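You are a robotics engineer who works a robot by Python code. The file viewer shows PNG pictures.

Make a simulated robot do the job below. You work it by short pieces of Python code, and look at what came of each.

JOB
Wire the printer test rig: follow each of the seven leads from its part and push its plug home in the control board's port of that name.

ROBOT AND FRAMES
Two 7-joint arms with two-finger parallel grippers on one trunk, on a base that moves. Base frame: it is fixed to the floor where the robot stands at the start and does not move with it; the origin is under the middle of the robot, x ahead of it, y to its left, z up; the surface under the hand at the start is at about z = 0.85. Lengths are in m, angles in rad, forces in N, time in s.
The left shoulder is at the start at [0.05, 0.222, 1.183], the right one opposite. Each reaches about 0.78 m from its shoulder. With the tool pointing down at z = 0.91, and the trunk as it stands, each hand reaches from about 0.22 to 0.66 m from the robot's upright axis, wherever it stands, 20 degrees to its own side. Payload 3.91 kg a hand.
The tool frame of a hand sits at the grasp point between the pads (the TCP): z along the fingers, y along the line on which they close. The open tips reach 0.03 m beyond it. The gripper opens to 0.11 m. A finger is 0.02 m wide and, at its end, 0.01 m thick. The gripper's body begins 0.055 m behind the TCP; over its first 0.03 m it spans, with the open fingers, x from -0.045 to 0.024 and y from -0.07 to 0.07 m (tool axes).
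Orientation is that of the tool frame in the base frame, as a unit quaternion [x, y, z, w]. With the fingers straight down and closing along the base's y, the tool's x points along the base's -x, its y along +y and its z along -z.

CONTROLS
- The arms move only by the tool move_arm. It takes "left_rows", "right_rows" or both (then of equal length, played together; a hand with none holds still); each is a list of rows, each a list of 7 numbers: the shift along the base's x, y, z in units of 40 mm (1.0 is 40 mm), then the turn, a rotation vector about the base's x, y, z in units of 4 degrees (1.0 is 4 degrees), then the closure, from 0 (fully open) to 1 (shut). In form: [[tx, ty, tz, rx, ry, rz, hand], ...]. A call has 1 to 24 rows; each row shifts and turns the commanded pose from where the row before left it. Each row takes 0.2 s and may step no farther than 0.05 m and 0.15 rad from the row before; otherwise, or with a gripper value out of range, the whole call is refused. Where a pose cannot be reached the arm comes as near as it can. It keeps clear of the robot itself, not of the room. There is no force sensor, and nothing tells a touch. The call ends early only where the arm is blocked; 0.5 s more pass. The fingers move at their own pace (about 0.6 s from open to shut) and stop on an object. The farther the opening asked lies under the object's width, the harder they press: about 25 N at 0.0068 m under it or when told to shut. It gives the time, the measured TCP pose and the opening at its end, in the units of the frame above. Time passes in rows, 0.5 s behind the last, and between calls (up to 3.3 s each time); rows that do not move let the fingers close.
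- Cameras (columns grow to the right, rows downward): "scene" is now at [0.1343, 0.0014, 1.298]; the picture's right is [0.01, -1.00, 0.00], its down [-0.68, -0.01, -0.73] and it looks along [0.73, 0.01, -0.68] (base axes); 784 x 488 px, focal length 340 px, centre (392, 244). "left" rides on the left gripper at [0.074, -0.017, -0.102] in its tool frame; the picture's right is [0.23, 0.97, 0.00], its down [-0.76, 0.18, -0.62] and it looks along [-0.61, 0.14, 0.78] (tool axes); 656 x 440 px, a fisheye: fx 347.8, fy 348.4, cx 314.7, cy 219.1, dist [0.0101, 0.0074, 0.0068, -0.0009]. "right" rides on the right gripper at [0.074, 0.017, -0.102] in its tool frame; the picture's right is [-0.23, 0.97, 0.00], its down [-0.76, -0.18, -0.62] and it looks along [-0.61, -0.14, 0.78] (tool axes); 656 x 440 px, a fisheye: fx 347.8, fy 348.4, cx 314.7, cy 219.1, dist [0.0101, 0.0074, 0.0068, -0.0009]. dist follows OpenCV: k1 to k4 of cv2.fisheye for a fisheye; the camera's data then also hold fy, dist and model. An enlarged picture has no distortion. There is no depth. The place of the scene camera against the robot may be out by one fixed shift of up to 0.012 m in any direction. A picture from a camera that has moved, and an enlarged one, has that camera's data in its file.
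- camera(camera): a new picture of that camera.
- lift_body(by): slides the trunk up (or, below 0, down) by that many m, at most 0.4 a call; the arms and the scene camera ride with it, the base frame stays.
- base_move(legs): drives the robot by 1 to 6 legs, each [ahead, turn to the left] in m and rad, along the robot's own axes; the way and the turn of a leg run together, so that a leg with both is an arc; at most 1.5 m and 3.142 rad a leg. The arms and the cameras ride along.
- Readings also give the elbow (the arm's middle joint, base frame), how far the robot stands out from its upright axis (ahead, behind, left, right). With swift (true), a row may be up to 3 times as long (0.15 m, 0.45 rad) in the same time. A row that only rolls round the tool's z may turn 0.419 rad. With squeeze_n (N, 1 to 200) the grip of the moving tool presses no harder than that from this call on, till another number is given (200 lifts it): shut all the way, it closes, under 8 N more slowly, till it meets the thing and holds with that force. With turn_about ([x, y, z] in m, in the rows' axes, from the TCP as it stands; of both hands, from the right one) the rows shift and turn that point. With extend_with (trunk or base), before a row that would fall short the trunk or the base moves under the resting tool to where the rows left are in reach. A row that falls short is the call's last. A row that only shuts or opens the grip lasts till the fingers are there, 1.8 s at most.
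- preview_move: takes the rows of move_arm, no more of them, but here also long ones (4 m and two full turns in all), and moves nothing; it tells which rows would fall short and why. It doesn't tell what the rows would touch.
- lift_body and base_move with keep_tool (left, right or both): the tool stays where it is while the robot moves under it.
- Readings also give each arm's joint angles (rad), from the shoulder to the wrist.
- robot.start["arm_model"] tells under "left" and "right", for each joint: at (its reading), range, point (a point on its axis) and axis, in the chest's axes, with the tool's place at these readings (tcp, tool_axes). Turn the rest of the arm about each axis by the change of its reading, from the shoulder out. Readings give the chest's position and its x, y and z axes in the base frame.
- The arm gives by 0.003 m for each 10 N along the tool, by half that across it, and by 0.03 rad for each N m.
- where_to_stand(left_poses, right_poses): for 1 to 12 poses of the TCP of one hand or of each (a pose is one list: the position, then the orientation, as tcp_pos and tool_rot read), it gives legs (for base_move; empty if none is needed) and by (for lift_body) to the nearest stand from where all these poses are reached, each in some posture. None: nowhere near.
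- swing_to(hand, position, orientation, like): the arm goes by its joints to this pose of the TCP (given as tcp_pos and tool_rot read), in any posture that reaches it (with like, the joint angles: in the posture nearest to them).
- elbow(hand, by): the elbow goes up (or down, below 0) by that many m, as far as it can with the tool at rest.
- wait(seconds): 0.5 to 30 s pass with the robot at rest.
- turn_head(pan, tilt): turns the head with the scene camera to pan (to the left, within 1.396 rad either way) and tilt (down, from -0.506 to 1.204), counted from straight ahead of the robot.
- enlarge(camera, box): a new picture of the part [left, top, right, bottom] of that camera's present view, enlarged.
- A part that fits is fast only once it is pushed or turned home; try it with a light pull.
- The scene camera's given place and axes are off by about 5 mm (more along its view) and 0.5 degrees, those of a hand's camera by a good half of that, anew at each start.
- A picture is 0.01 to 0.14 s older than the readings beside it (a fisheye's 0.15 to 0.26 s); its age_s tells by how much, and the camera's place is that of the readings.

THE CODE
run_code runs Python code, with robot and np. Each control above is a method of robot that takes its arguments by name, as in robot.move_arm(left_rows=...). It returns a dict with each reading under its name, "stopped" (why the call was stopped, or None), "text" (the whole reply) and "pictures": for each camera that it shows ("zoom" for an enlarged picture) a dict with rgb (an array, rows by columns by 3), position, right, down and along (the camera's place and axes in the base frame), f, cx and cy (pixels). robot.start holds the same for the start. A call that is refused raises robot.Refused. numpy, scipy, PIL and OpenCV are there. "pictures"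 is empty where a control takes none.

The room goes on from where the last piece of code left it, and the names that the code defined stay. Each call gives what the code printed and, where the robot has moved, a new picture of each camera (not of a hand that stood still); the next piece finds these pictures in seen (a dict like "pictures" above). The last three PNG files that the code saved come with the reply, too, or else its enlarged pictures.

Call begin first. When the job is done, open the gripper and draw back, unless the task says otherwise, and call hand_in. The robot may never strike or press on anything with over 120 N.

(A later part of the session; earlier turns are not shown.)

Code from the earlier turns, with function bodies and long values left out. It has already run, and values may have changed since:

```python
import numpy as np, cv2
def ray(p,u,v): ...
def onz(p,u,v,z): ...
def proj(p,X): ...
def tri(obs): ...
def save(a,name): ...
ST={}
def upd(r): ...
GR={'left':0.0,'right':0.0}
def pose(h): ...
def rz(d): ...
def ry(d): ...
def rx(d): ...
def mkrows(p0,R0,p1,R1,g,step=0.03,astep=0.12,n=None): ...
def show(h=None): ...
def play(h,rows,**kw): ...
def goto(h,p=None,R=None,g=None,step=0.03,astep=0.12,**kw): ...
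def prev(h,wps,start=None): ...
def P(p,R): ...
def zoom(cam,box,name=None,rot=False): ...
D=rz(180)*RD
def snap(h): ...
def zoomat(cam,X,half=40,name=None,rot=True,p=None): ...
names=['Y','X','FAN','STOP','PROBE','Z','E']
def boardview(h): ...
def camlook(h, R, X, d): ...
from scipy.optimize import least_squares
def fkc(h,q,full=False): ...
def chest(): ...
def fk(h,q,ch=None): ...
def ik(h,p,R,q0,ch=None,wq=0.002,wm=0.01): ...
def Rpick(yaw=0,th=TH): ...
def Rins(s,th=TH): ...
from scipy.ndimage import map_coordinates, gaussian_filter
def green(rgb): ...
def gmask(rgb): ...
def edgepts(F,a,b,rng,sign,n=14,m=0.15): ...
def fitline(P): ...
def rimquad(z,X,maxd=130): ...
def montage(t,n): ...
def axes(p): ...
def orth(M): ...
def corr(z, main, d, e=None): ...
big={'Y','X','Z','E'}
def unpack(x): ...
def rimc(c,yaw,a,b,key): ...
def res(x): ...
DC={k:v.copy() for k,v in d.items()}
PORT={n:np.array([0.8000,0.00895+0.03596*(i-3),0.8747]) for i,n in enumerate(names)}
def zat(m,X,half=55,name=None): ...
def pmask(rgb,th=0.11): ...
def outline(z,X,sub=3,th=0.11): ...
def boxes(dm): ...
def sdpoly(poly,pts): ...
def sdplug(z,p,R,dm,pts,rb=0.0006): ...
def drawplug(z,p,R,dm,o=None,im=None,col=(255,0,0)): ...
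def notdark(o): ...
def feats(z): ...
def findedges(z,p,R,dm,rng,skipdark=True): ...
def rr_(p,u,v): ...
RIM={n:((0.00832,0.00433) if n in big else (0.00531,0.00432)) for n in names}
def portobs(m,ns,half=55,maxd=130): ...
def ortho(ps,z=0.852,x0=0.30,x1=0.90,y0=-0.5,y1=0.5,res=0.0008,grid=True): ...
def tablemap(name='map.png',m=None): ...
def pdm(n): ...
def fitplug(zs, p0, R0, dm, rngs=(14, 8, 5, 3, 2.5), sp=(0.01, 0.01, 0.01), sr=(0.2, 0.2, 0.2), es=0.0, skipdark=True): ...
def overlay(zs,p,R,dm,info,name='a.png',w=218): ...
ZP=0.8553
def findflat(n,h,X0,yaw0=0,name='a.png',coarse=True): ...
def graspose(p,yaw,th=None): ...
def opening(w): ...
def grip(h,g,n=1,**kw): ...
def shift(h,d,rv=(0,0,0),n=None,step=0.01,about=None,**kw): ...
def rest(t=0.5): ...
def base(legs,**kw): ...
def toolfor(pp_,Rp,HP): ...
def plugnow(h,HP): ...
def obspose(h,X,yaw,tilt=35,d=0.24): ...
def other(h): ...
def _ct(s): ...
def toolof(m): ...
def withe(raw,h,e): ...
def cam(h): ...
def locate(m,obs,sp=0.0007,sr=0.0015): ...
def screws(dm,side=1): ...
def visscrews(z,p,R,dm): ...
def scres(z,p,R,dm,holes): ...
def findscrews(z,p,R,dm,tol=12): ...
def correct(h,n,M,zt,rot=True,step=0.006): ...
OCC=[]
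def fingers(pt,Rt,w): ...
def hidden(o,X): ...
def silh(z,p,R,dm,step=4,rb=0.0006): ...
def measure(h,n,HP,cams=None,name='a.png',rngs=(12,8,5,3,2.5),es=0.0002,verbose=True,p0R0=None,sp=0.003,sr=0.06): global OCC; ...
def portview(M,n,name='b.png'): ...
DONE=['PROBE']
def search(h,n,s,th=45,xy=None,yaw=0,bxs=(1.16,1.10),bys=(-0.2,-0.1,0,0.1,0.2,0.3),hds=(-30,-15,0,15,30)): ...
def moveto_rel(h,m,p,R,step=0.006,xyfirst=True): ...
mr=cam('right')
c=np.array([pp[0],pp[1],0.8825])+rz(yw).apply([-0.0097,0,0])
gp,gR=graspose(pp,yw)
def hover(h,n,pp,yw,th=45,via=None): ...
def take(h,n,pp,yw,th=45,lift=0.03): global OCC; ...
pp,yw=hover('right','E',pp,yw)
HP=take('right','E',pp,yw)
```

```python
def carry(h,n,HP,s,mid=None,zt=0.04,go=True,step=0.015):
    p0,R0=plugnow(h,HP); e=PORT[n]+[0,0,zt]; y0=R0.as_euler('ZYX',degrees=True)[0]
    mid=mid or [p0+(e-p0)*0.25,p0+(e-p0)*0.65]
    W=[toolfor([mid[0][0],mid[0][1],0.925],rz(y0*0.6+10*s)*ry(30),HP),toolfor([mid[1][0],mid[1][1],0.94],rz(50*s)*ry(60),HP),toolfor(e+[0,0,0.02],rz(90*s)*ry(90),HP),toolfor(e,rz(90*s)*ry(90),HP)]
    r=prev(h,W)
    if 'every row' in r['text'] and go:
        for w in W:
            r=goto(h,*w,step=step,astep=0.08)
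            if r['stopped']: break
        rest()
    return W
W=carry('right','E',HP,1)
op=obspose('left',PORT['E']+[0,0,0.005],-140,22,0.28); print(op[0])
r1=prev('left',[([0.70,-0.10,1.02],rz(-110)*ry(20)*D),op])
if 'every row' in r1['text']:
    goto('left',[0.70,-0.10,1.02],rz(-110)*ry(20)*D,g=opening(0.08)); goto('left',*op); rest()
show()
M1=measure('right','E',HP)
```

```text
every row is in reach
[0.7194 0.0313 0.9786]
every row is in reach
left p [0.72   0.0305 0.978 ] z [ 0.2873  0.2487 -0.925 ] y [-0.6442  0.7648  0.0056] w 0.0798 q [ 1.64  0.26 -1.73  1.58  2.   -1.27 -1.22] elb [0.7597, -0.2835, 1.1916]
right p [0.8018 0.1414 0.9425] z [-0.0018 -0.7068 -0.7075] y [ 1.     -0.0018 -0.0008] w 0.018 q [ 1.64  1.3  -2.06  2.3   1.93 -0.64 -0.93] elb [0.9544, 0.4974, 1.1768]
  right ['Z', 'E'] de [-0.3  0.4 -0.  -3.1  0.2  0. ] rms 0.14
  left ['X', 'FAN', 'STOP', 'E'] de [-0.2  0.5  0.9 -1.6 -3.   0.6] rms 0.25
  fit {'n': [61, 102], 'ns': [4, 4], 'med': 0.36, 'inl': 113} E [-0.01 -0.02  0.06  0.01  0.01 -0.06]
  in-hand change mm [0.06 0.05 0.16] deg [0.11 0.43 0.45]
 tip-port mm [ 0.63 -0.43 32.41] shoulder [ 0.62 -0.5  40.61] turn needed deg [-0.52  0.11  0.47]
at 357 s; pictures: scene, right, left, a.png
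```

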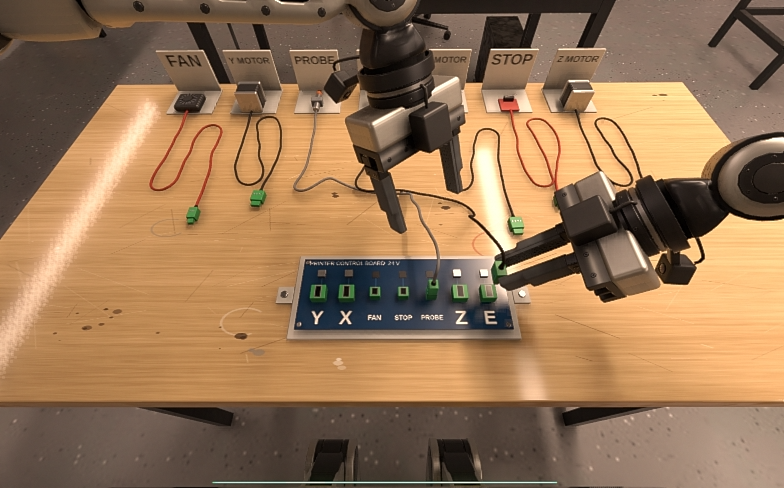

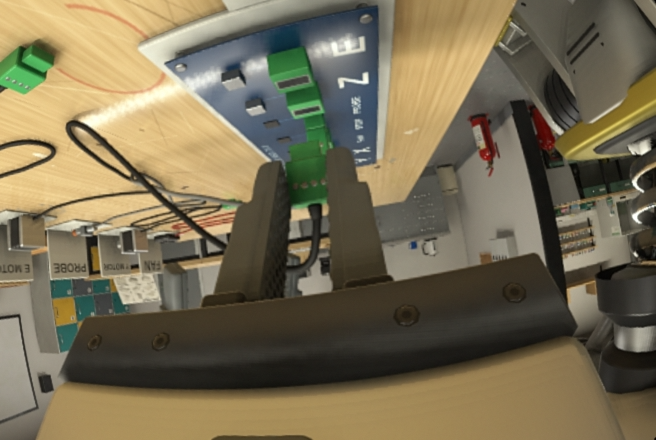

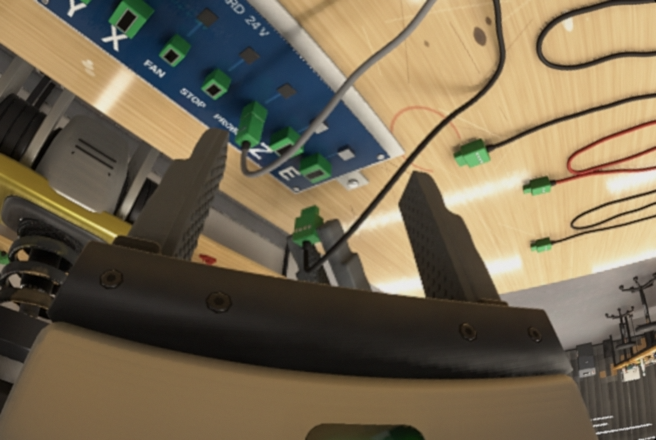

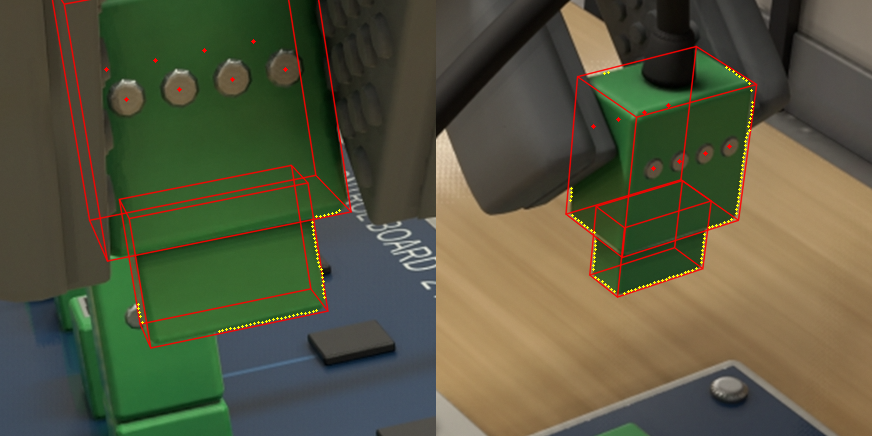

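```python
def align(h,n,M,HP,cams=None,zt=0.0025):
    correct(h,n,M,0.004)
    for it in range(5):
        M=measure(h,n,HP,cams=cams,sp=0.001,sr=0.015,verbose=(it==0))
        e=M['tip']-PORT[n]
        if np.abs(e[:2]).max()<0.0003 and e[2]<0.0035: break
        if it<4:
            shift(h,[-0.7*e[0],-0.7*e[1],zt-e[2]]); rest()
    portview(M,n); return M
HP=M1['HP']
M1=align('right','E',M1,HP)
```

```text
right ['E'] de [ 0.3 -0.3 -0.2 -0.  -0.4 -0.2] rms 0.16
  left ['X', 'FAN', 'STOP'] de [-0.1  0.1  0.9 -1.3 -2.8  1.2] rms 0.22
  fit {'n': [51, 85], 'ns': [4, 4], 'med': 0.26, 'inl': 113} E [-0.03  0.05  0.04  0.03 -0.03 -0.04]
  in-hand change mm [ 0.23  0.16 -0.53] deg [-0.21 -0.85 -0.4 ]
 tip-port mm [-0.38  0.63  4.21] shoulder [-0.37  0.72 12.41] turn needed deg [ 0.61 -0.02 -0.47]
 tip-port mm [-0.02  0.14  1.92] shoulder [-0.04  0.21 10.12] turn needed deg [ 0.5   0.1  -0.59]
at 360 s; pictures: scene, right, a.png, b.png
```

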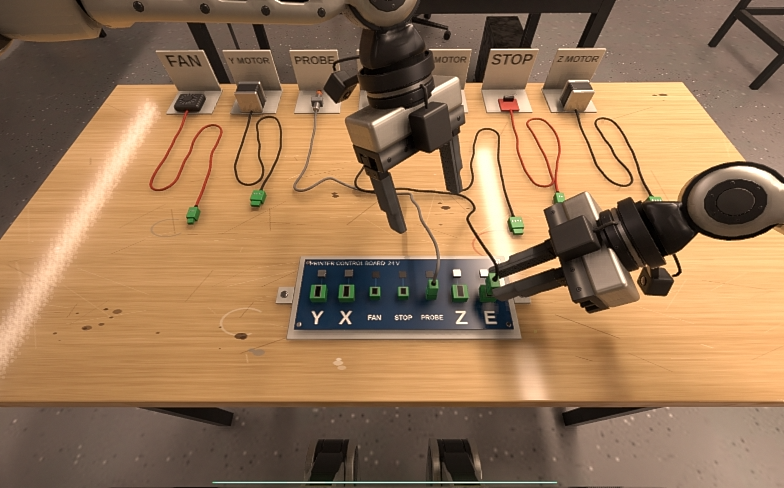

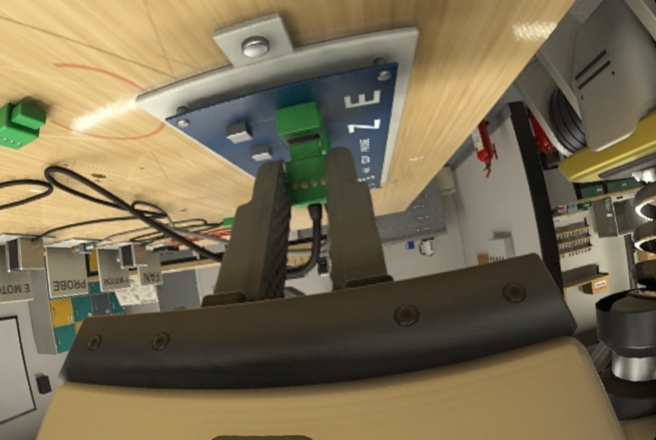

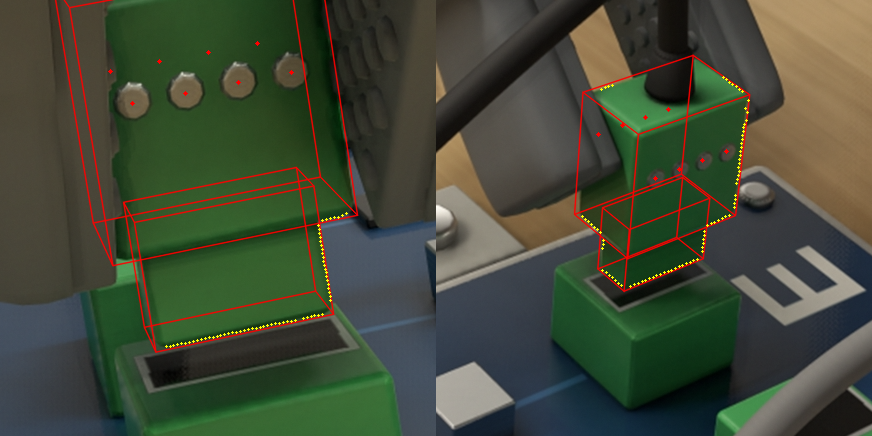

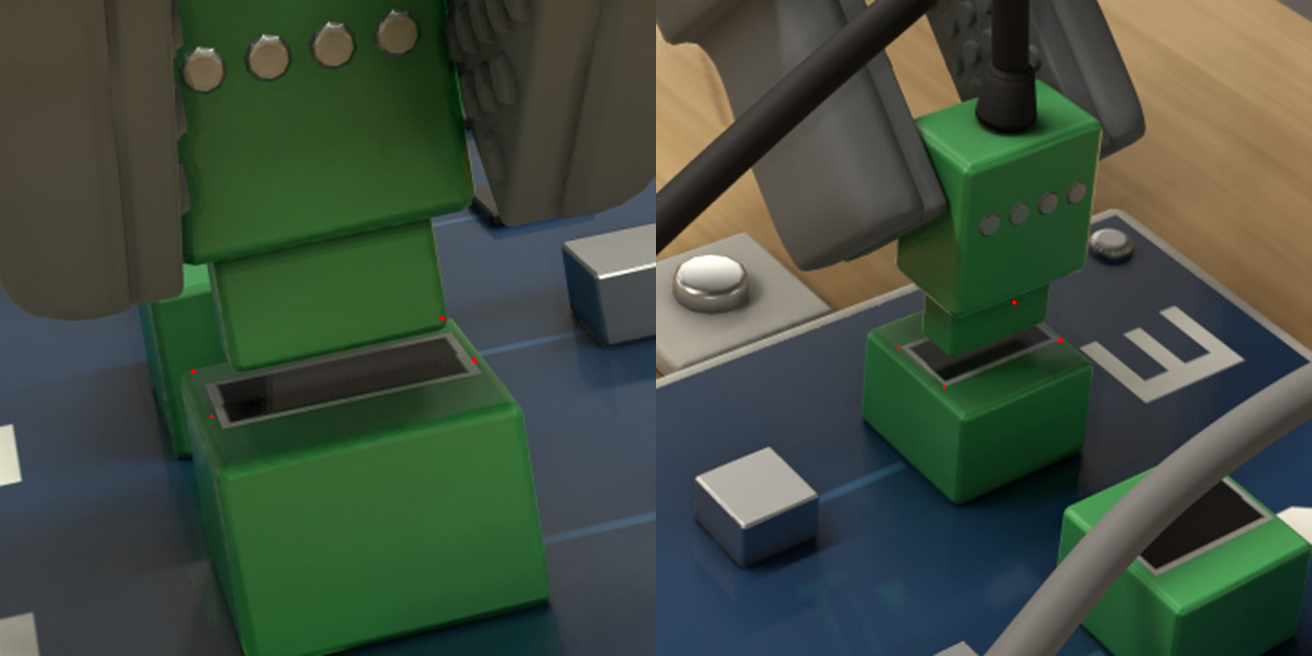

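```python
src=open('lib8.py').read()
src=src[src.index('def fitplug'):src.index('def overlay')].replace("1.5*x[6:]/max(es,1e-6)","1.5*x[6:]/np.repeat(np.maximum(np.broadcast_to(es,(len(zs),)),1e-6),3)")
exec(src)
src=open('lib10.py').read(); src=src[src.index('def measure'):].replace("es=es,skipdark","es=[es if m_['rms'] is not None and m_['rms']<0.8 else 0.02 for m_ in ms] if len(ms)>1 else 0,skipdark")
exec(src)
M1=measure('right','E',HP,sp=0.002,sr=0.015)
shift('right',[0,0,-0.0045],step=0.0012); rest()
M1=measure('right','E',HP,sp=0.002,sr=0.015); portview(M1,'E')
```

```text
right [] de [0. 0. 0. 0. 0. 0.] rms None
  left ['X', 'FAN', 'STOP'] de [-0.   0.1  0.9 -1.2 -2.9  1.2] rms 0.23
  fit {'n': [83, 84], 'ns': [4, 4], 'med': 0.23, 'inl': 147} E [-1.17 -0.49  0.09  0.01  0.01  0.  ]
  in-hand change mm [ 0.73  1.34 -1.02] deg [-0.28 -0.85 -0.46]
 tip-port mm [0.82 0.62 1.6 ] shoulder [0.82 0.7  9.8 ] turn needed deg [ 0.61  0.03 -0.57]
  right [] de [0. 0. 0. 0. 0. 0.] rms None
  left ['X', 'FAN', 'STOP'] de [-0.   0.1  0.9 -1.3 -2.8  1.2] rms 0.23
  fit {'n': [39, 74], 'ns': [4, 4], 'med': 0.41, 'inl': 77} E [-0.74  0.13  1.09  0.01  0.01 -0.01]
  in-hand change mm [ 1.39  1.01 -0.56] deg [-0.36  0.09  0.07]
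 tip-port mm [ 0.89  1.45 -2.33] shoulder [0.84 1.41 5.87] turn needed deg [-0.23  0.35 -0.28]
at 362 s; pictures: scene, right, a.png, b.png
```

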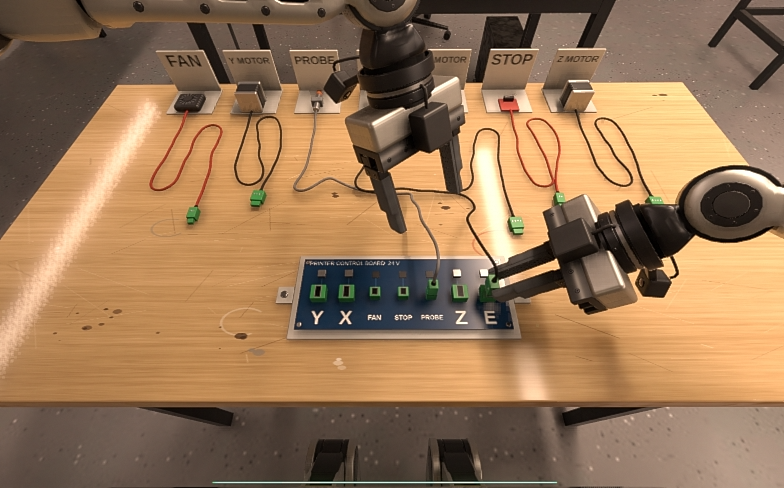

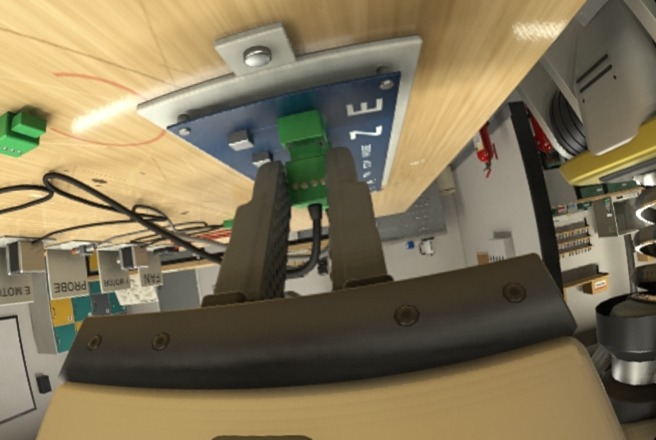

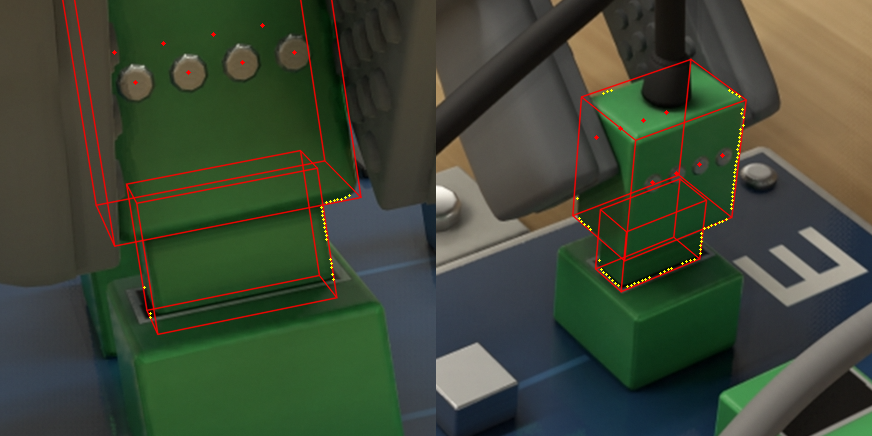

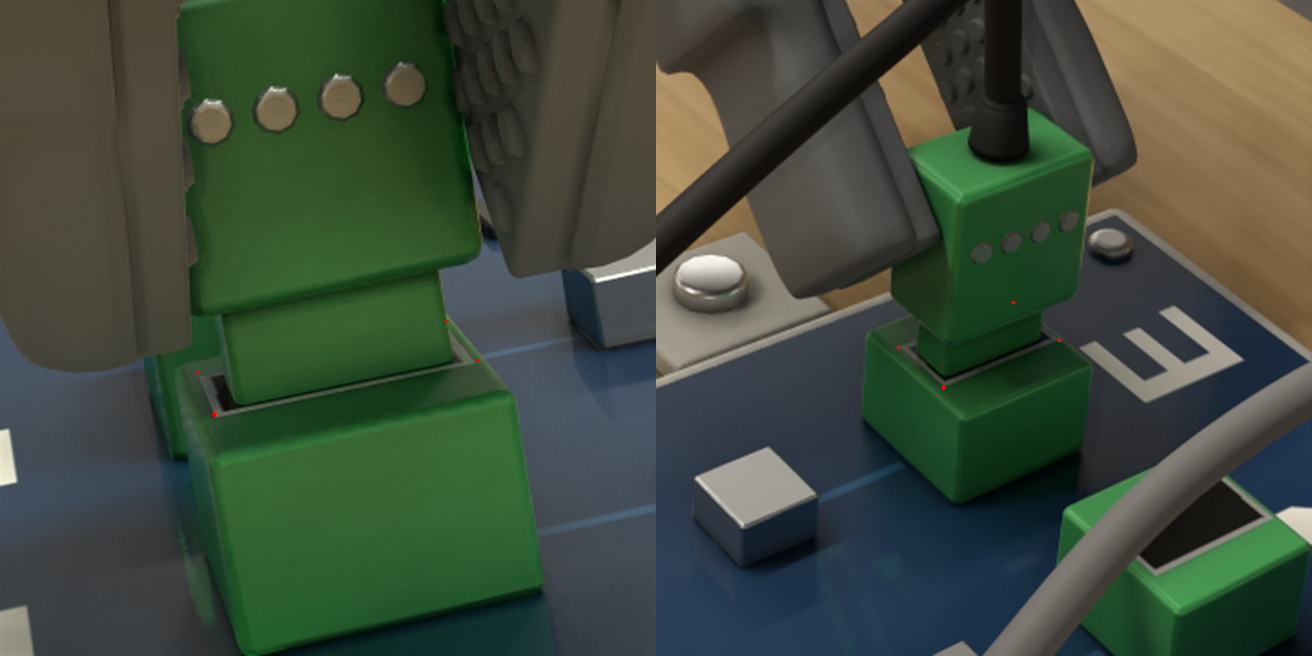

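```python
lib11=r'''
def plugocc(p,R,dm,pad=0.0004): return [(p+R.apply(c),R,hs+pad) for c,hs in boxes(dm)]
def locate2(m,ns,occ,quads=True):
    global OCC
    h=m['h']; half=45 if h=='scene' else 55; m0=m
    ob=portobs(m,ns,half) if quads else []
    if ob:
        m1=locate(m,ob)
        if m1['rms']<0.8: m=m1
    zs={}
    for n in ns:
        u,v=proj(m,PORT[n])[0]
        if h!='scene' and not(12<u<644 and 12<v<260): continue
        z=zat(m,PORT[n],half); z['G']=gaussian_filter(green(z['rgb']),0.8); zs[n]=z
    e=m['e'].copy(); sp,sr=(0.002,0.004) if h=='scene' else (0.0007,0.0015)
    KEY=[(0,0),(1,0),(1,1),(0,1)]
    for rng in ((4,2.5) if m is not m0 else (16,10,5,3,2.5)):
        data=[]
        for n,z in zs.items():
            zz=corr(z['rawz'],m['raw'],DC[h],e); C=rimc(PORT[n],0,*RIM[n],KEY); q=proj(zz,C); cen=q.mean(0); A,F=feats(z)
            OCC=occ(withe(m['raw'],h,e))
            for i in range(4):
                a,b=q[i],q[(i+1)%4]; L=np.linalg.norm(b-a); nv=np.array([b[1]-a[1],a[0]-b[0]])/L
                if nv@(a-cen)<0: nv=-nv
                ts=np.linspace(0.15,0.85,max(4,int(L/8))); ts=ts[~hidden(zz['position'],C[i]+ts[:,None]*(C[(i+1)%4]-C[i]))]
                s=np.arange(-rng-3,rng+3.01,0.25); P_=[]
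                for t in ts:
                    xy=a+(b-a)*t+s[:,None]*nv
                    g=np.gradient(map_coordinates(z['G'],[xy[:,1],xy[:,0]],order=1,mode='nearest'),0.25)[12:-12]
                    pf=map_coordinates(F,[xy[:,1],xy[:,0]],order=1,mode='nearest')
                    ok=(pf[4:-20]<0.07)&(pf[22:-2]>0.07); w=g*ok; k=np.argmax(w)
                    if w[k]<1.2 or k==0 or k==len(w)-1: continue
                    ww=np.maximum(g-0.6*g[k],0)*(np.abs(np.arange(len(g))-k)<=8)
                    P_.append(a+(b-a)*t+nv*(ww@s[12:-12])/ww.sum())
                if len(P_)>=3: data.append((n,i,np.array(P_)))
        OCC=[]
        if not data: m=dict(m); m['rms']=None; m['de']=m['e']-m0['e']; m['sides']=0; return m
        def f(e):
            out=[]; Q={n:proj(corr(z['rawz'],m['raw'],DC[h],e),rimc(PORT[n],0,*RIM[n],KEY)) for n,z in zs.items()}
            for n,i,P_ in data:
                a,b=Q[n][i],Q[n][(i+1)%4]; nv=np.array([b[1]-a[1],a[0]-b[0]]); out.append((P_-a)@nv/np.linalg.norm(nv))
            r=np.concatenate(out); c=max(0.6,rng/5); f.r=r
            return np.r_[np.sign(r)*c*np.sqrt(np.log1p((r/c)**2))/0.9,(e-m0['e'])/np.array([sp]*3+[sr]*3)]
        s_=least_squares(f,e,x_scale=0.001); e=s_.x; f(e)
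    o=withe(m['raw'],h,e); o['rms']=round(float(np.median(np.abs(f.r))),2); o['de']=e-m0['e']; o['sides']={n:sum(1 for d in data if d[0]==n) for n in zs}
    return o
def measure(h,n,HP,cams=None,name='a.png',rngs=(12,8,5,3,2.5),es=0.0002,verbose=True,sp=0.003,sr=0.06):
    global OCC
    cams=cams or [h,other(h)]; zs=[]; dm=pdm(n); ms=[]; T={}
    def occ(mm):
        pt,Rt=mm['tcp'] if mm['h']==h else T['t']
        o=fingers(pt,Rt,max(dm[1],ST[h+'_width']))+plugocc(pt+Rt.apply(HP[0]),Rt*HP[1],dm)
        for k in DONE: o+=plugocc(PORT[k],rz(90)*ry(90),pdm(k))
        return o
    for c in cams:
        m2=locate2(cam(c),[k for k in names if k not in DONE],occ); ms.append(m2)
        if c==h: T['t']=m2['tcp']
        if verbose: print(' ',c,m2['sides'],'de',np.round(m2['de']*1000,1),'med',m2['rms'])
    pt,Rt=T['t']; p0,R0=pt+Rt.apply(HP[0]),Rt*HP[1]
    for m2 in ms: zs.append(zat(m2,p0-R0.apply([0.002,0,0]),45 if m2['h']=='scene' else 55))
    OCC=fingers(pt,Rt,max(dm[1],ST[h+'_width']))+[(PORT[k]-[0,0,0.0065],rz(0),np.array([0.0095,0.0095,0.0068]) if k in big else np.array([0.0065,0.0065,0.0068])) for k in names]
    p,R,info=fitplug(zs,p0,R0,dm,rngs,sp=(sp,)*3,sr=(sr,)*3,es=[es if m_['rms'] is not None else 0.002 for m_ in ms] if len(ms)>1 else 0,skipdark=False); OCC=[]
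    overlay(zs,p,R,dm,info,name)
    HPn=(Rt.inv().apply(p-pt),Rt.inv()*R)
    s=1 if R.apply([0,0,1])[1]>0 else -1; Rg=rz(90*s)*ry(90)
    rv=(Rg*R.inv()).as_rotvec(); tip=p+R.apply([dm[3],0,0])
    if verbose:
        print('  fit',{k:info[k] for k in('n','ns','med','inl')},'E',np.round(info['E'].ravel()*1000,2))
        print('  in-hand change mm',np.round((HPn[0]-HP[0])*1000,2),'deg',np.round(np.degrees((HPn[1]*HP[1].inv()).as_rotvec()),2))
    print(' tip-port mm',np.round((tip-PORT[n])*1000,2),'shoulder',np.round((p-PORT[n])*1000,2),'turn needed deg',np.round(np.degrees(rv),2))
    return dict(p=p,R=R,tip=tip,rv=rv,HP=HPn,zs=zs,info=info,pt=pt,ms=ms)
'''
open('lib11.py','w').write(lib11); exec(lib11)
M1=measure('right','E',HP,sp=0.001,sr=0.015); portview(M1,'E')
```

```text
right {'Y': 0, 'X': 0, 'FAN': 0, 'STOP': 0, 'Z': 0, 'E': 1} de [-0.1 -0.   0.  -0.   0.  -0.1] med 0.1
  left {'X': 4, 'FAN': 4, 'STOP': 4, 'Z': 3, 'E': 2} de [ 0.1  0.   1.  -0.8 -2.   1.5] med 0.11
  fit {'n': [36, 54], 'ns': [4, 4], 'med': 0.4, 'inl': 63} E [-0.    0.    0.01  0.01  0.01 -0.  ]
  in-hand change mm [ 0.05  0.07 -0.4 ] deg [-0.18 -0.21 -0.28]
 tip-port mm [-0.19  0.35 -1.47] shoulder [-0.19  0.36  6.73] turn needed deg [ 0.07 -0.03 -0.4 ]
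at 362 s; pictures: a.png, b.png
```

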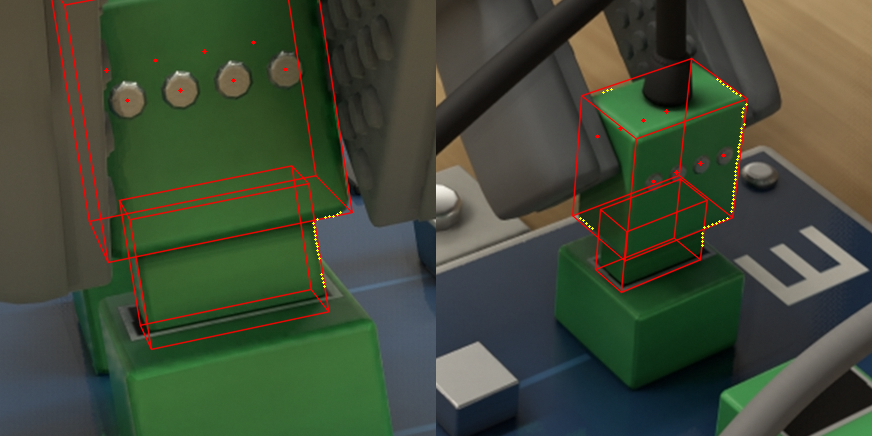

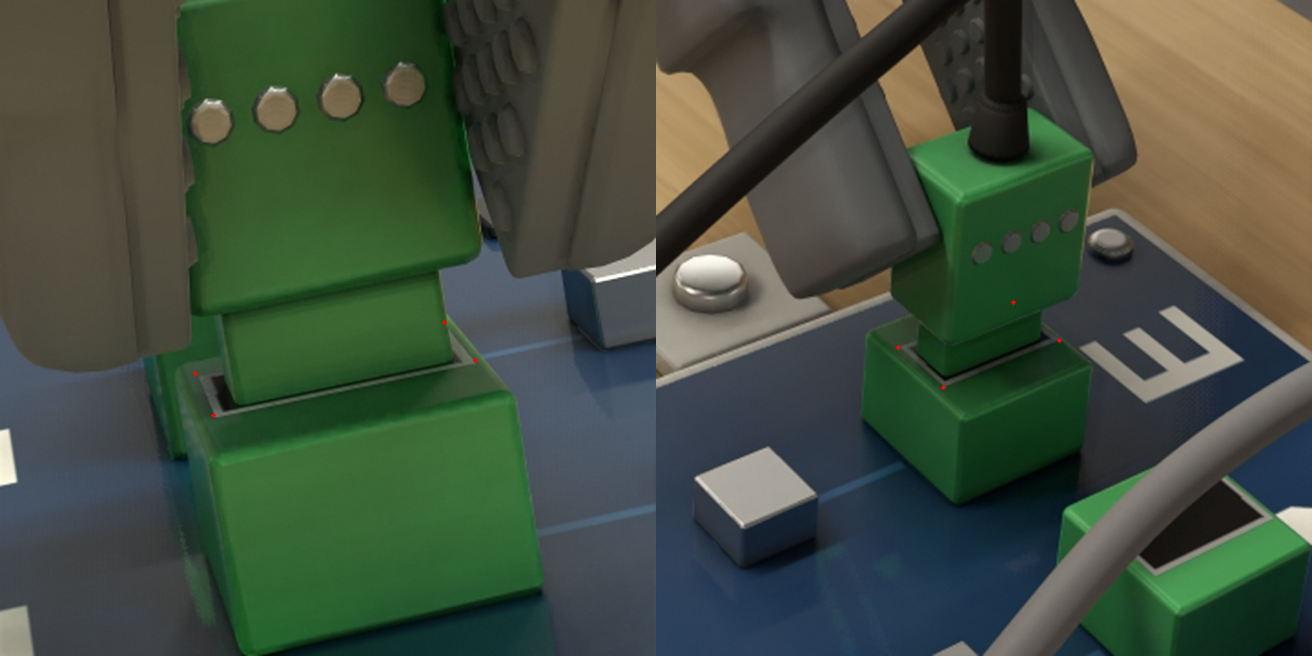

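```python
def push(h,n,M,HP,cams=None,lag0=0.001,maxover=0.013):
    e=M['tip']-PORT[n]; z0=M['p'][2]-PORT[n][2]; tot=0
    d=[-0.8*e[0],-0.8*e[1],-0.005]
    for it in range(7):
        r=shift(h,d,step=0.001); rest(); tot-=d[2]
        M=measure(h,n,HP,cams=cams,sp=0.001,sr=0.015,verbose=False); z=M['p'][2]-PORT[n][2]; over=lag0+tot-(z0-z)
        print('   over-travel mm %.1f'%(over*1000),'slip',np.round((M['HP'][0]-HP[0])*1000,1),np.round(np.degrees((M['HP'][1]*HP[1].inv()).magnitude()),1))
        if z<0.0005 or over>maxover or r['stopped']: break
        d=[0,0,-0.003]
    portview(M,n); return M,over
M1,over=push('right','E',M1,HP)
```

```text
tip-port mm [-0.06  0.19 -3.45] shoulder [-0.08  0.21  4.75] turn needed deg [ 0.16  0.12 -0.26]
   over-travel mm 4.0 slip [ 0.4  0.2 -1. ] 0.3
 tip-port mm [-0.42 -0.04 -6.05] shoulder [-0.39  0.04  2.15] turn needed deg [ 0.55 -0.22  0.24]
   over-travel mm 4.4 slip [-0.   0.1 -1.1] 0.6
 tip-port mm [-0.65 -0.4  -7.73] shoulder [-0.67 -0.35  0.47] turn needed deg [ 0.3   0.1  -0.22]
   over-travel mm 5.7 slip [ 0.1 -0.  -1.5] 0.3
at 366 s; pictures: scene, right, a.png, b.png
```

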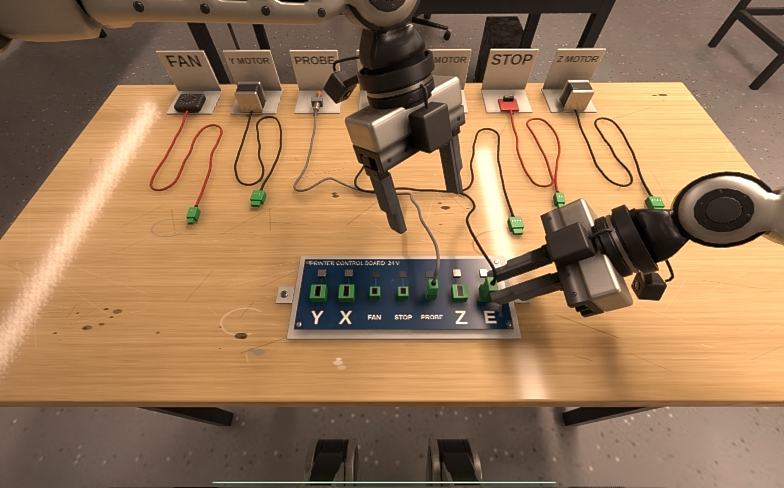

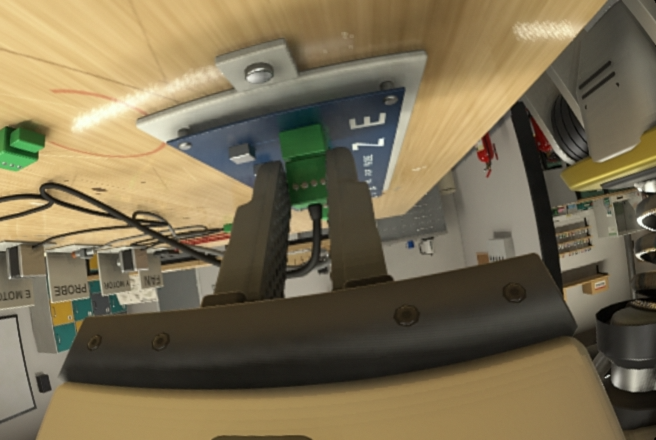

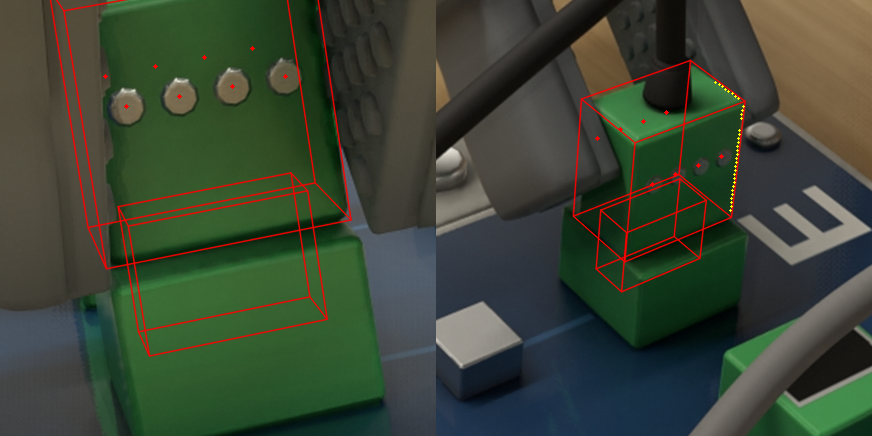

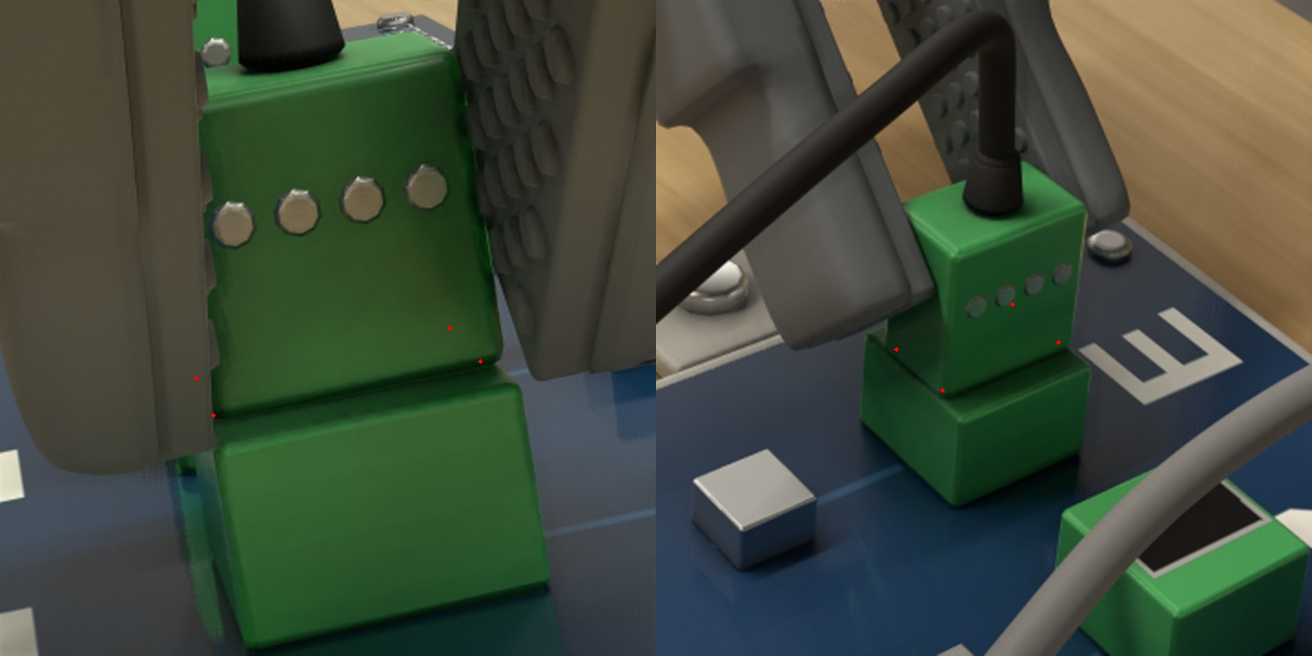

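```python
def seatshot(c,n):
    m=cam(c); return zat(m,PORT[n]+[0,0,0.005],35)
def strip(zs,name='b.png',w=200):
    t=[]
    for z in zs:
        H,W=z['rgb'].shape[:2]; c=z['rgb'][H//2-240:H//2+240,W//2-w:W//2+w]; t.append(c if z['h']=='scene' else c[::-1,::-1])
    save(np.hstack(t),name)
def finish(h,n,over,HP,c,cams=None):
    shift(h,[0,0,-0.002],step=0.001); rest(); za=seatshot(c,n); Ma=measure(h,n,HP,cams=cams,sp=0.001,sr=0.01,verbose=False)
    shift(h,[0,0,over+0.002],step=0.0016); shift(h,[0,0,0.001],step=0.001); rest(); zb=seatshot(c,n); Mb=measure(h,n,HP,cams=cams,sp=0.001,sr=0.01,verbose=False)
    shift(h,[0,0,-0.006],step=0.0016); rest(); zc=seatshot(c,n)
    shift(h,[0,0,0.004],step=0.0016); rest()
    strip([za,zb,zc])
def release(h,n,back=0.05):
    grip(h,opening(pdm(n)[1]+0.012)); rest()
    t=pose(h)[1].apply([0,0,1]); shift(h,-t*back,step=0.008); rest()
    if n not in DONE: DONE.append(n)
finish('right','E',over-0.0008,HP,'left')
```

```text
tip-port mm [-1.03 -0.72 -7.51] shoulder [-1.   -0.62  0.69] turn needed deg [ 0.71 -0.15 -0.27]
 tip-port mm [-0.7  -0.36 -7.69] shoulder [-0.75 -0.38  0.51] turn needed deg [-0.19  0.35 -0.17]
at 372 s; pictures: scene, a.png, b.png
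```

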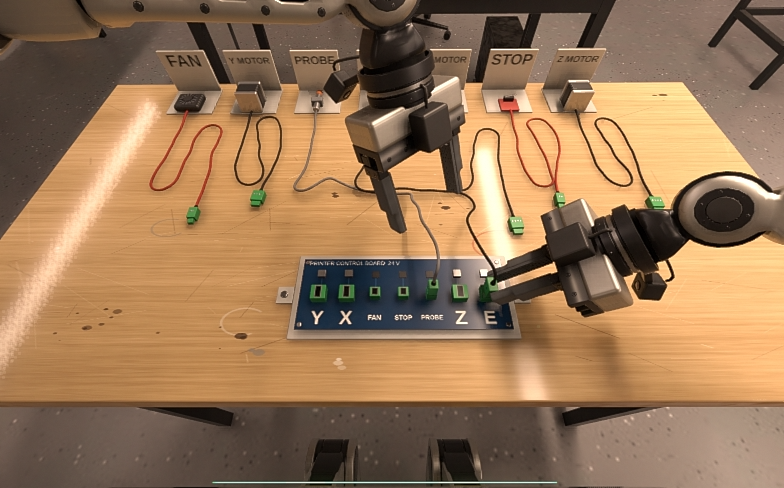

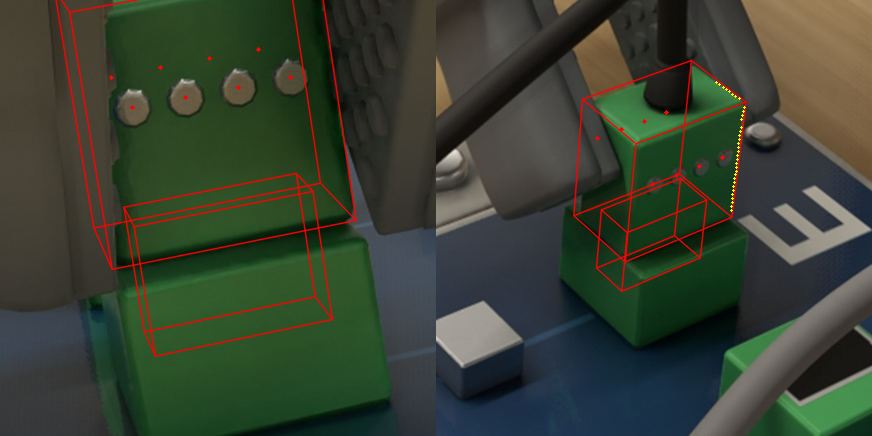

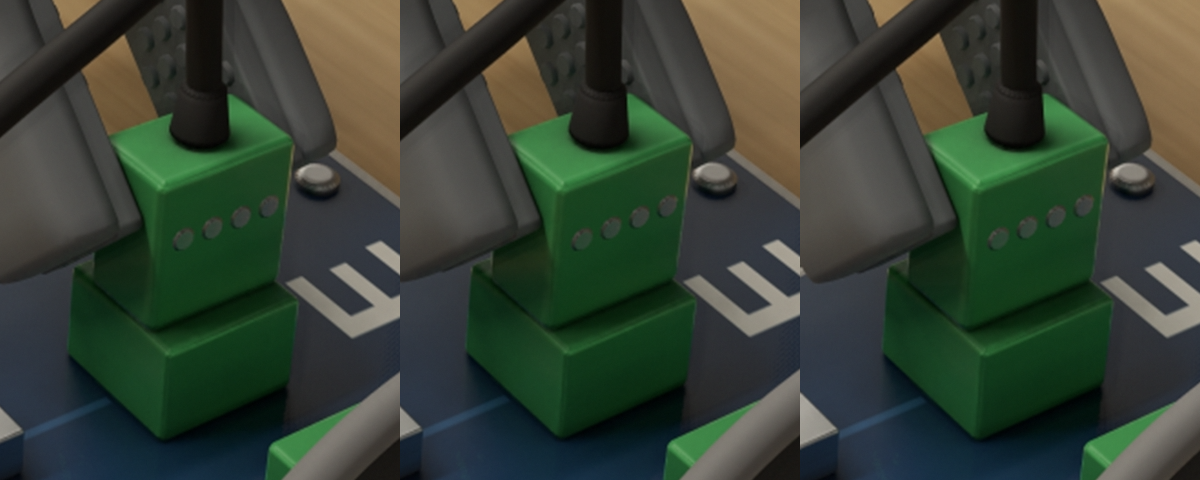

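```python
release('right','E')
def seat(c,n,m=None,name=None):
    global OCC
    def occ(mm):
        o=[]
        for k in DONE: o+=plugocc(PORT[k],rz(90)*ry(90),pdm(k))
        return o
    m=m or locate2(cam(c),[k for k in names if k not in DONE],occ); dm=pdm(n)
    z=zat(m,PORT[n]+[0,0,0.005],45 if c=='scene' else 55)
    OCC=[(PORT[k]-[0,0,0.0065],rz(0),np.array([0.0095,0.0095,0.0068]) if k in big else np.array([0.0065,0.0065,0.0068])) for k in names]
    p,R,info=fitplug([z],PORT[n].copy(),rz(90)*ry(90),dm,(8,5,3,2.5),sp=(0.00003,0.00003,0.003),sr=(0.003,0.003,0.003),skipdark=False); OCC=[]
    if name: overlay([z],p,R,dm,info,name)
    print(n,'seat mm',np.round((p-PORT[n])*1000,2),{k:info[k] for k in('n','ns','med','inl')}); return m
m=seat('left','E',name='a.png'); seat('left','PROBE',m,'b.png')
goto('right',[0.80,0.27,1.04],step=0.02); goto('right',[0.78,0.32,1.08],D)
goto('left',[0.72,-0.15,1.05],rz(-90)*ry(10)*D); goto('left',[0.78,-0.30,1.06],rz(-70)*D); rest()
tablemap();
```

```text
E seat mm [ 0.   -0.   -0.21] {'n': [50], 'ns': [2], 'med': 0.53, 'inl': 28}
PROBE seat mm [-0.    0.    0.07] {'n': [70], 'ns': [2], 'med': 0.77, 'inl': 36}
at 385 s; pictures: scene, right, left, a.png, b.png, map.png
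```

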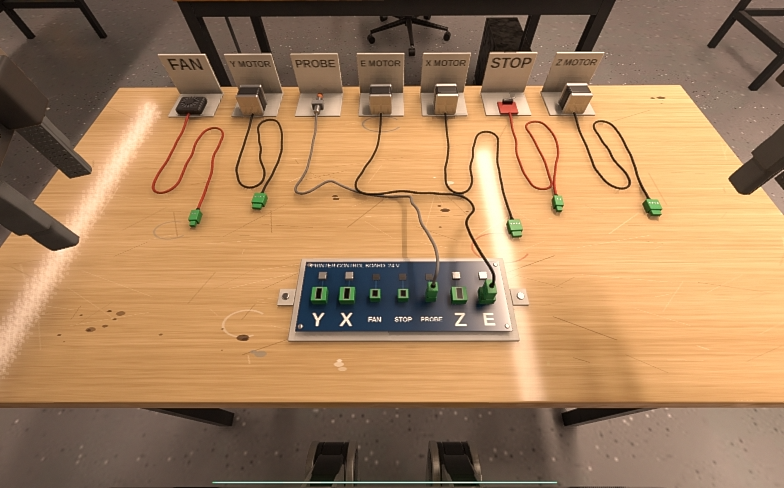

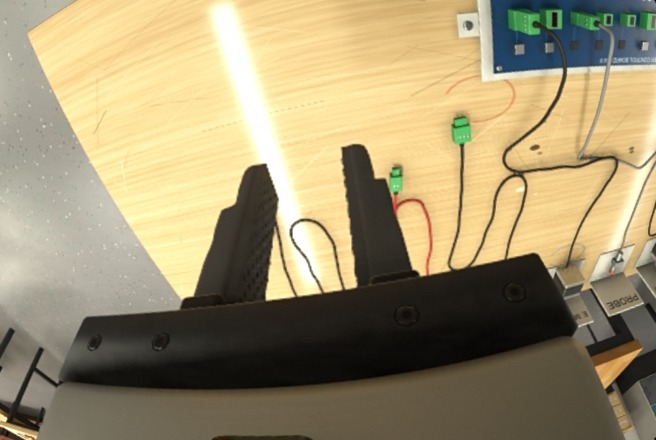

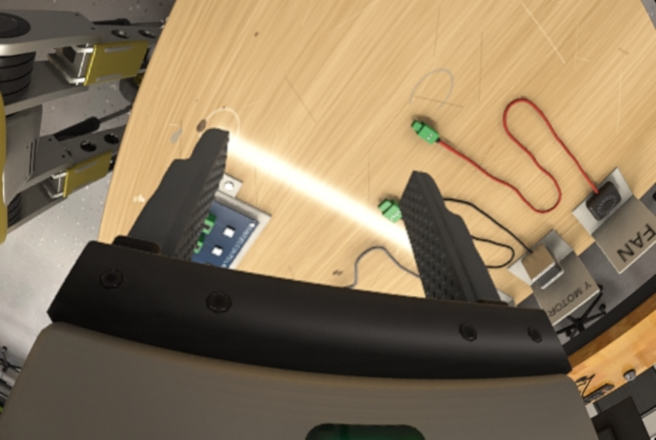

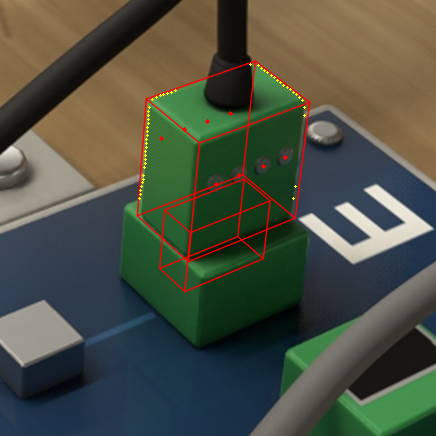

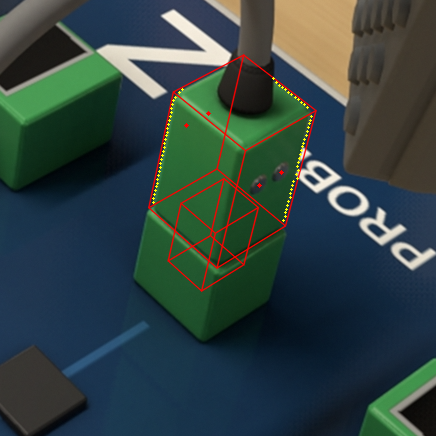

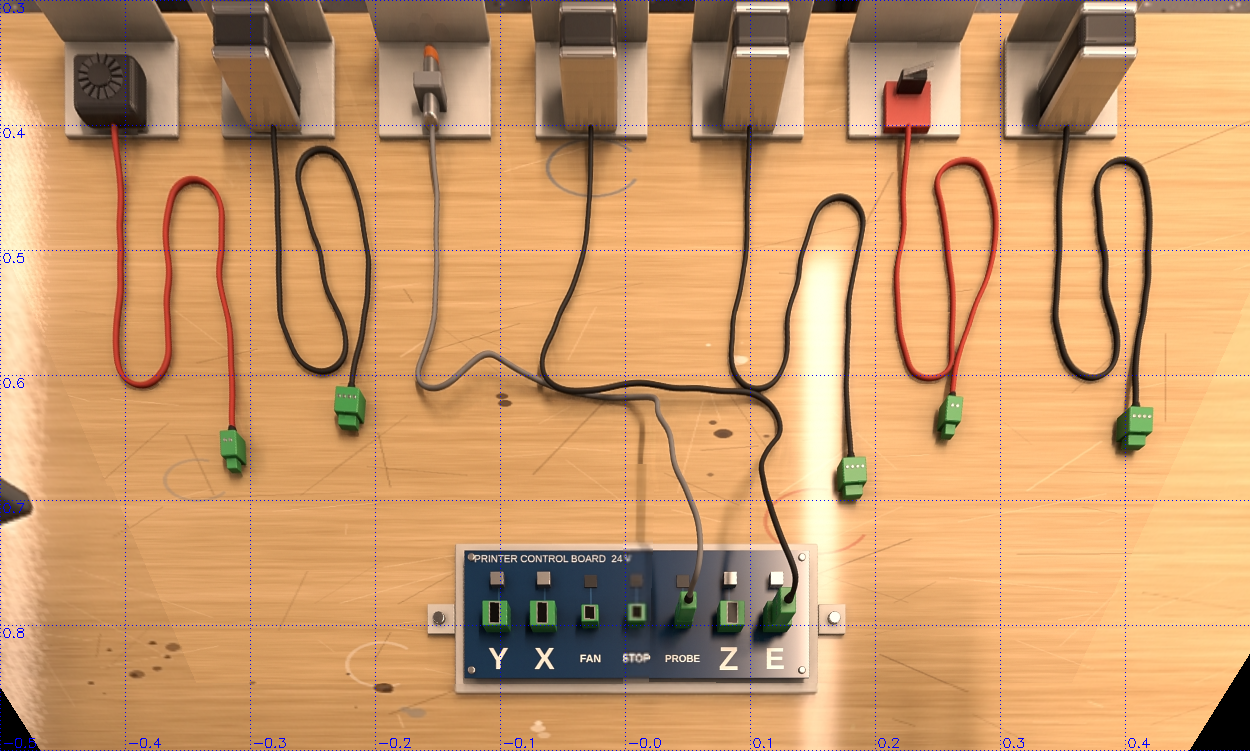

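```python
pp,yw=hover('right','X',[0.690,0.181],3)
HP=take('right','X',pp,yw)
```

```text
every row is in reach
X plug [0.6914 0.1802 0.8559] yaw,pitch,roll [ 2.9534  0.0972 -0.011 ] {'n': [187], 'ns': [4], 'med': 0.2, 'inl': 156}
X plug [0.6921 0.1808 0.8557] yaw,pitch,roll [ 2.954   0.2638 -0.8686] {'n': [221], 'ns': [4], 'med': 0.19, 'inl': 206}
right p [0.664  0.1805 0.8932] z [ 0.7038  0.0375 -0.7094] y [ 0.0538 -0.9985  0.0006] w 0.0358 q [ 1.4   0.34 -1.84  0.89  2.02 -1.91  0.5 ] elb [0.7696, 0.3001, 1.1294]
width 0.018
in hand [ 0.0034 -0.0001  0.0376] vs plan mm [ 0.2512 -0.1212  0.1698] [-0.1146 -0.1989 -0.3389] {'n': [83], 'ns': [4], 'med': 0.11, 'inl': 81}
at 395 s; pictures: scene, right, a.png
```

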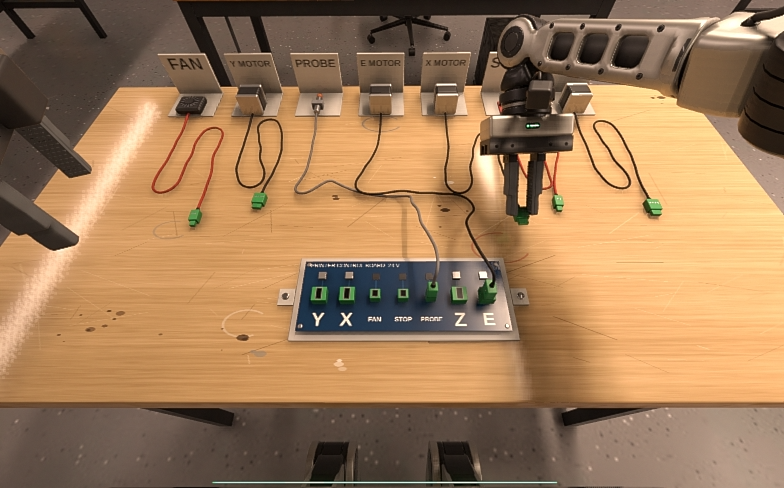

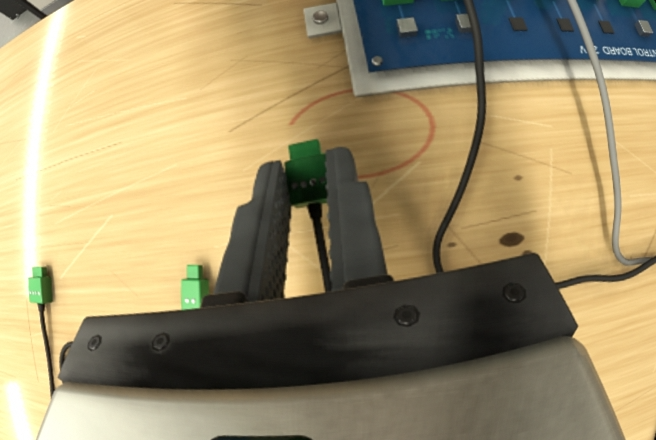

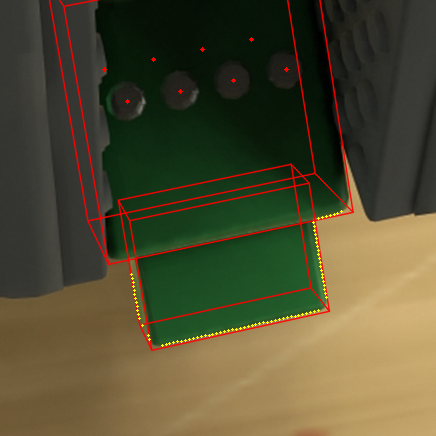

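```python
def runW(h,W,step=0.015):
    r=prev(h,W)
    if 'every row' not in r['text']: return False
    for w in W:
        r=goto(h,*w,step=step,astep=0.08)
        if r['stopped']: return False
    rest(); return True
def watch(c,n,yaw,tilt=22,d=0.27,via=None):
    op=obspose(c,PORT[n]+[0,0,0.005],yaw,tilt,d); W=([via] if via else [])+[op]; GR[c]=opening(0.08)
    return runW(c,W,0.03)
e=PORT['X']
W=[toolfor([0.70,0.18,0.95],rz(5)*ry(20),HP),toolfor([0.74,0.08,0.965],rz(35)*ry(50),HP),toolfor([0.785,-0.03,0.965],rz(75)*ry(80),HP),toolfor(e+[0,0,0.07],rz(90)*ry(90),HP),toolfor(e+[0,0,0.04],rz(90)*ry(90),HP)]
if runW('right',W) and watch('left','X',-140,via=([0.74,-0.22,1.02],rz(-110)*ry(15)*D)):
    show(); M1=measure('right','X',HP)
```

```text
every row is in reach
every row is in reach
left p [ 0.7243 -0.1413  0.9723] z [ 0.2876  0.2427 -0.9265] y [-0.6435  0.7654  0.0007] w 0.0798 q [ 1.74  0.77 -1.89  1.84  2.02 -1.29 -1.5 ] elb [0.8296, -0.4179, 1.2142]
right p [ 0.8011 -0.0391  0.944 ] z [-0.0066 -0.7023 -0.7119] y [ 1.     -0.0081 -0.0012] w 0.018 q [ 1.37  0.64 -1.77  2.22  1.18 -0.64  0.1 ] elb [0.8059, 0.3766, 1.1294]
  right {'Y': 4, 'X': 4, 'FAN': 4} de [ 0.3  1.1  0.5 -0.8 -0.2  0.5] med 0.22
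  left {'Y': 4, 'X': 4, 'FAN': 4, 'STOP': 3, 'Z': 3} de [-0.2  0.8  0.5  0.1 -0.9 -0.2] med 0.19
  fit {'n': [103, 103], 'ns': [4, 4], 'med': 0.28, 'inl': 163} E [-0.04  0.01  0.03  0.04 -0.01 -0.03]
  in-hand change mm [ 0.23  0.12 -0.29] deg [ 0.43 -0.02  0.49]
 tip-port mm [ 0.79  1.01 32.42] shoulder [ 0.81  0.99 40.62] turn needed deg [-0.15 -0.16  0.8 ]
at 410 s; pictures: scene, right, left, a.png
```

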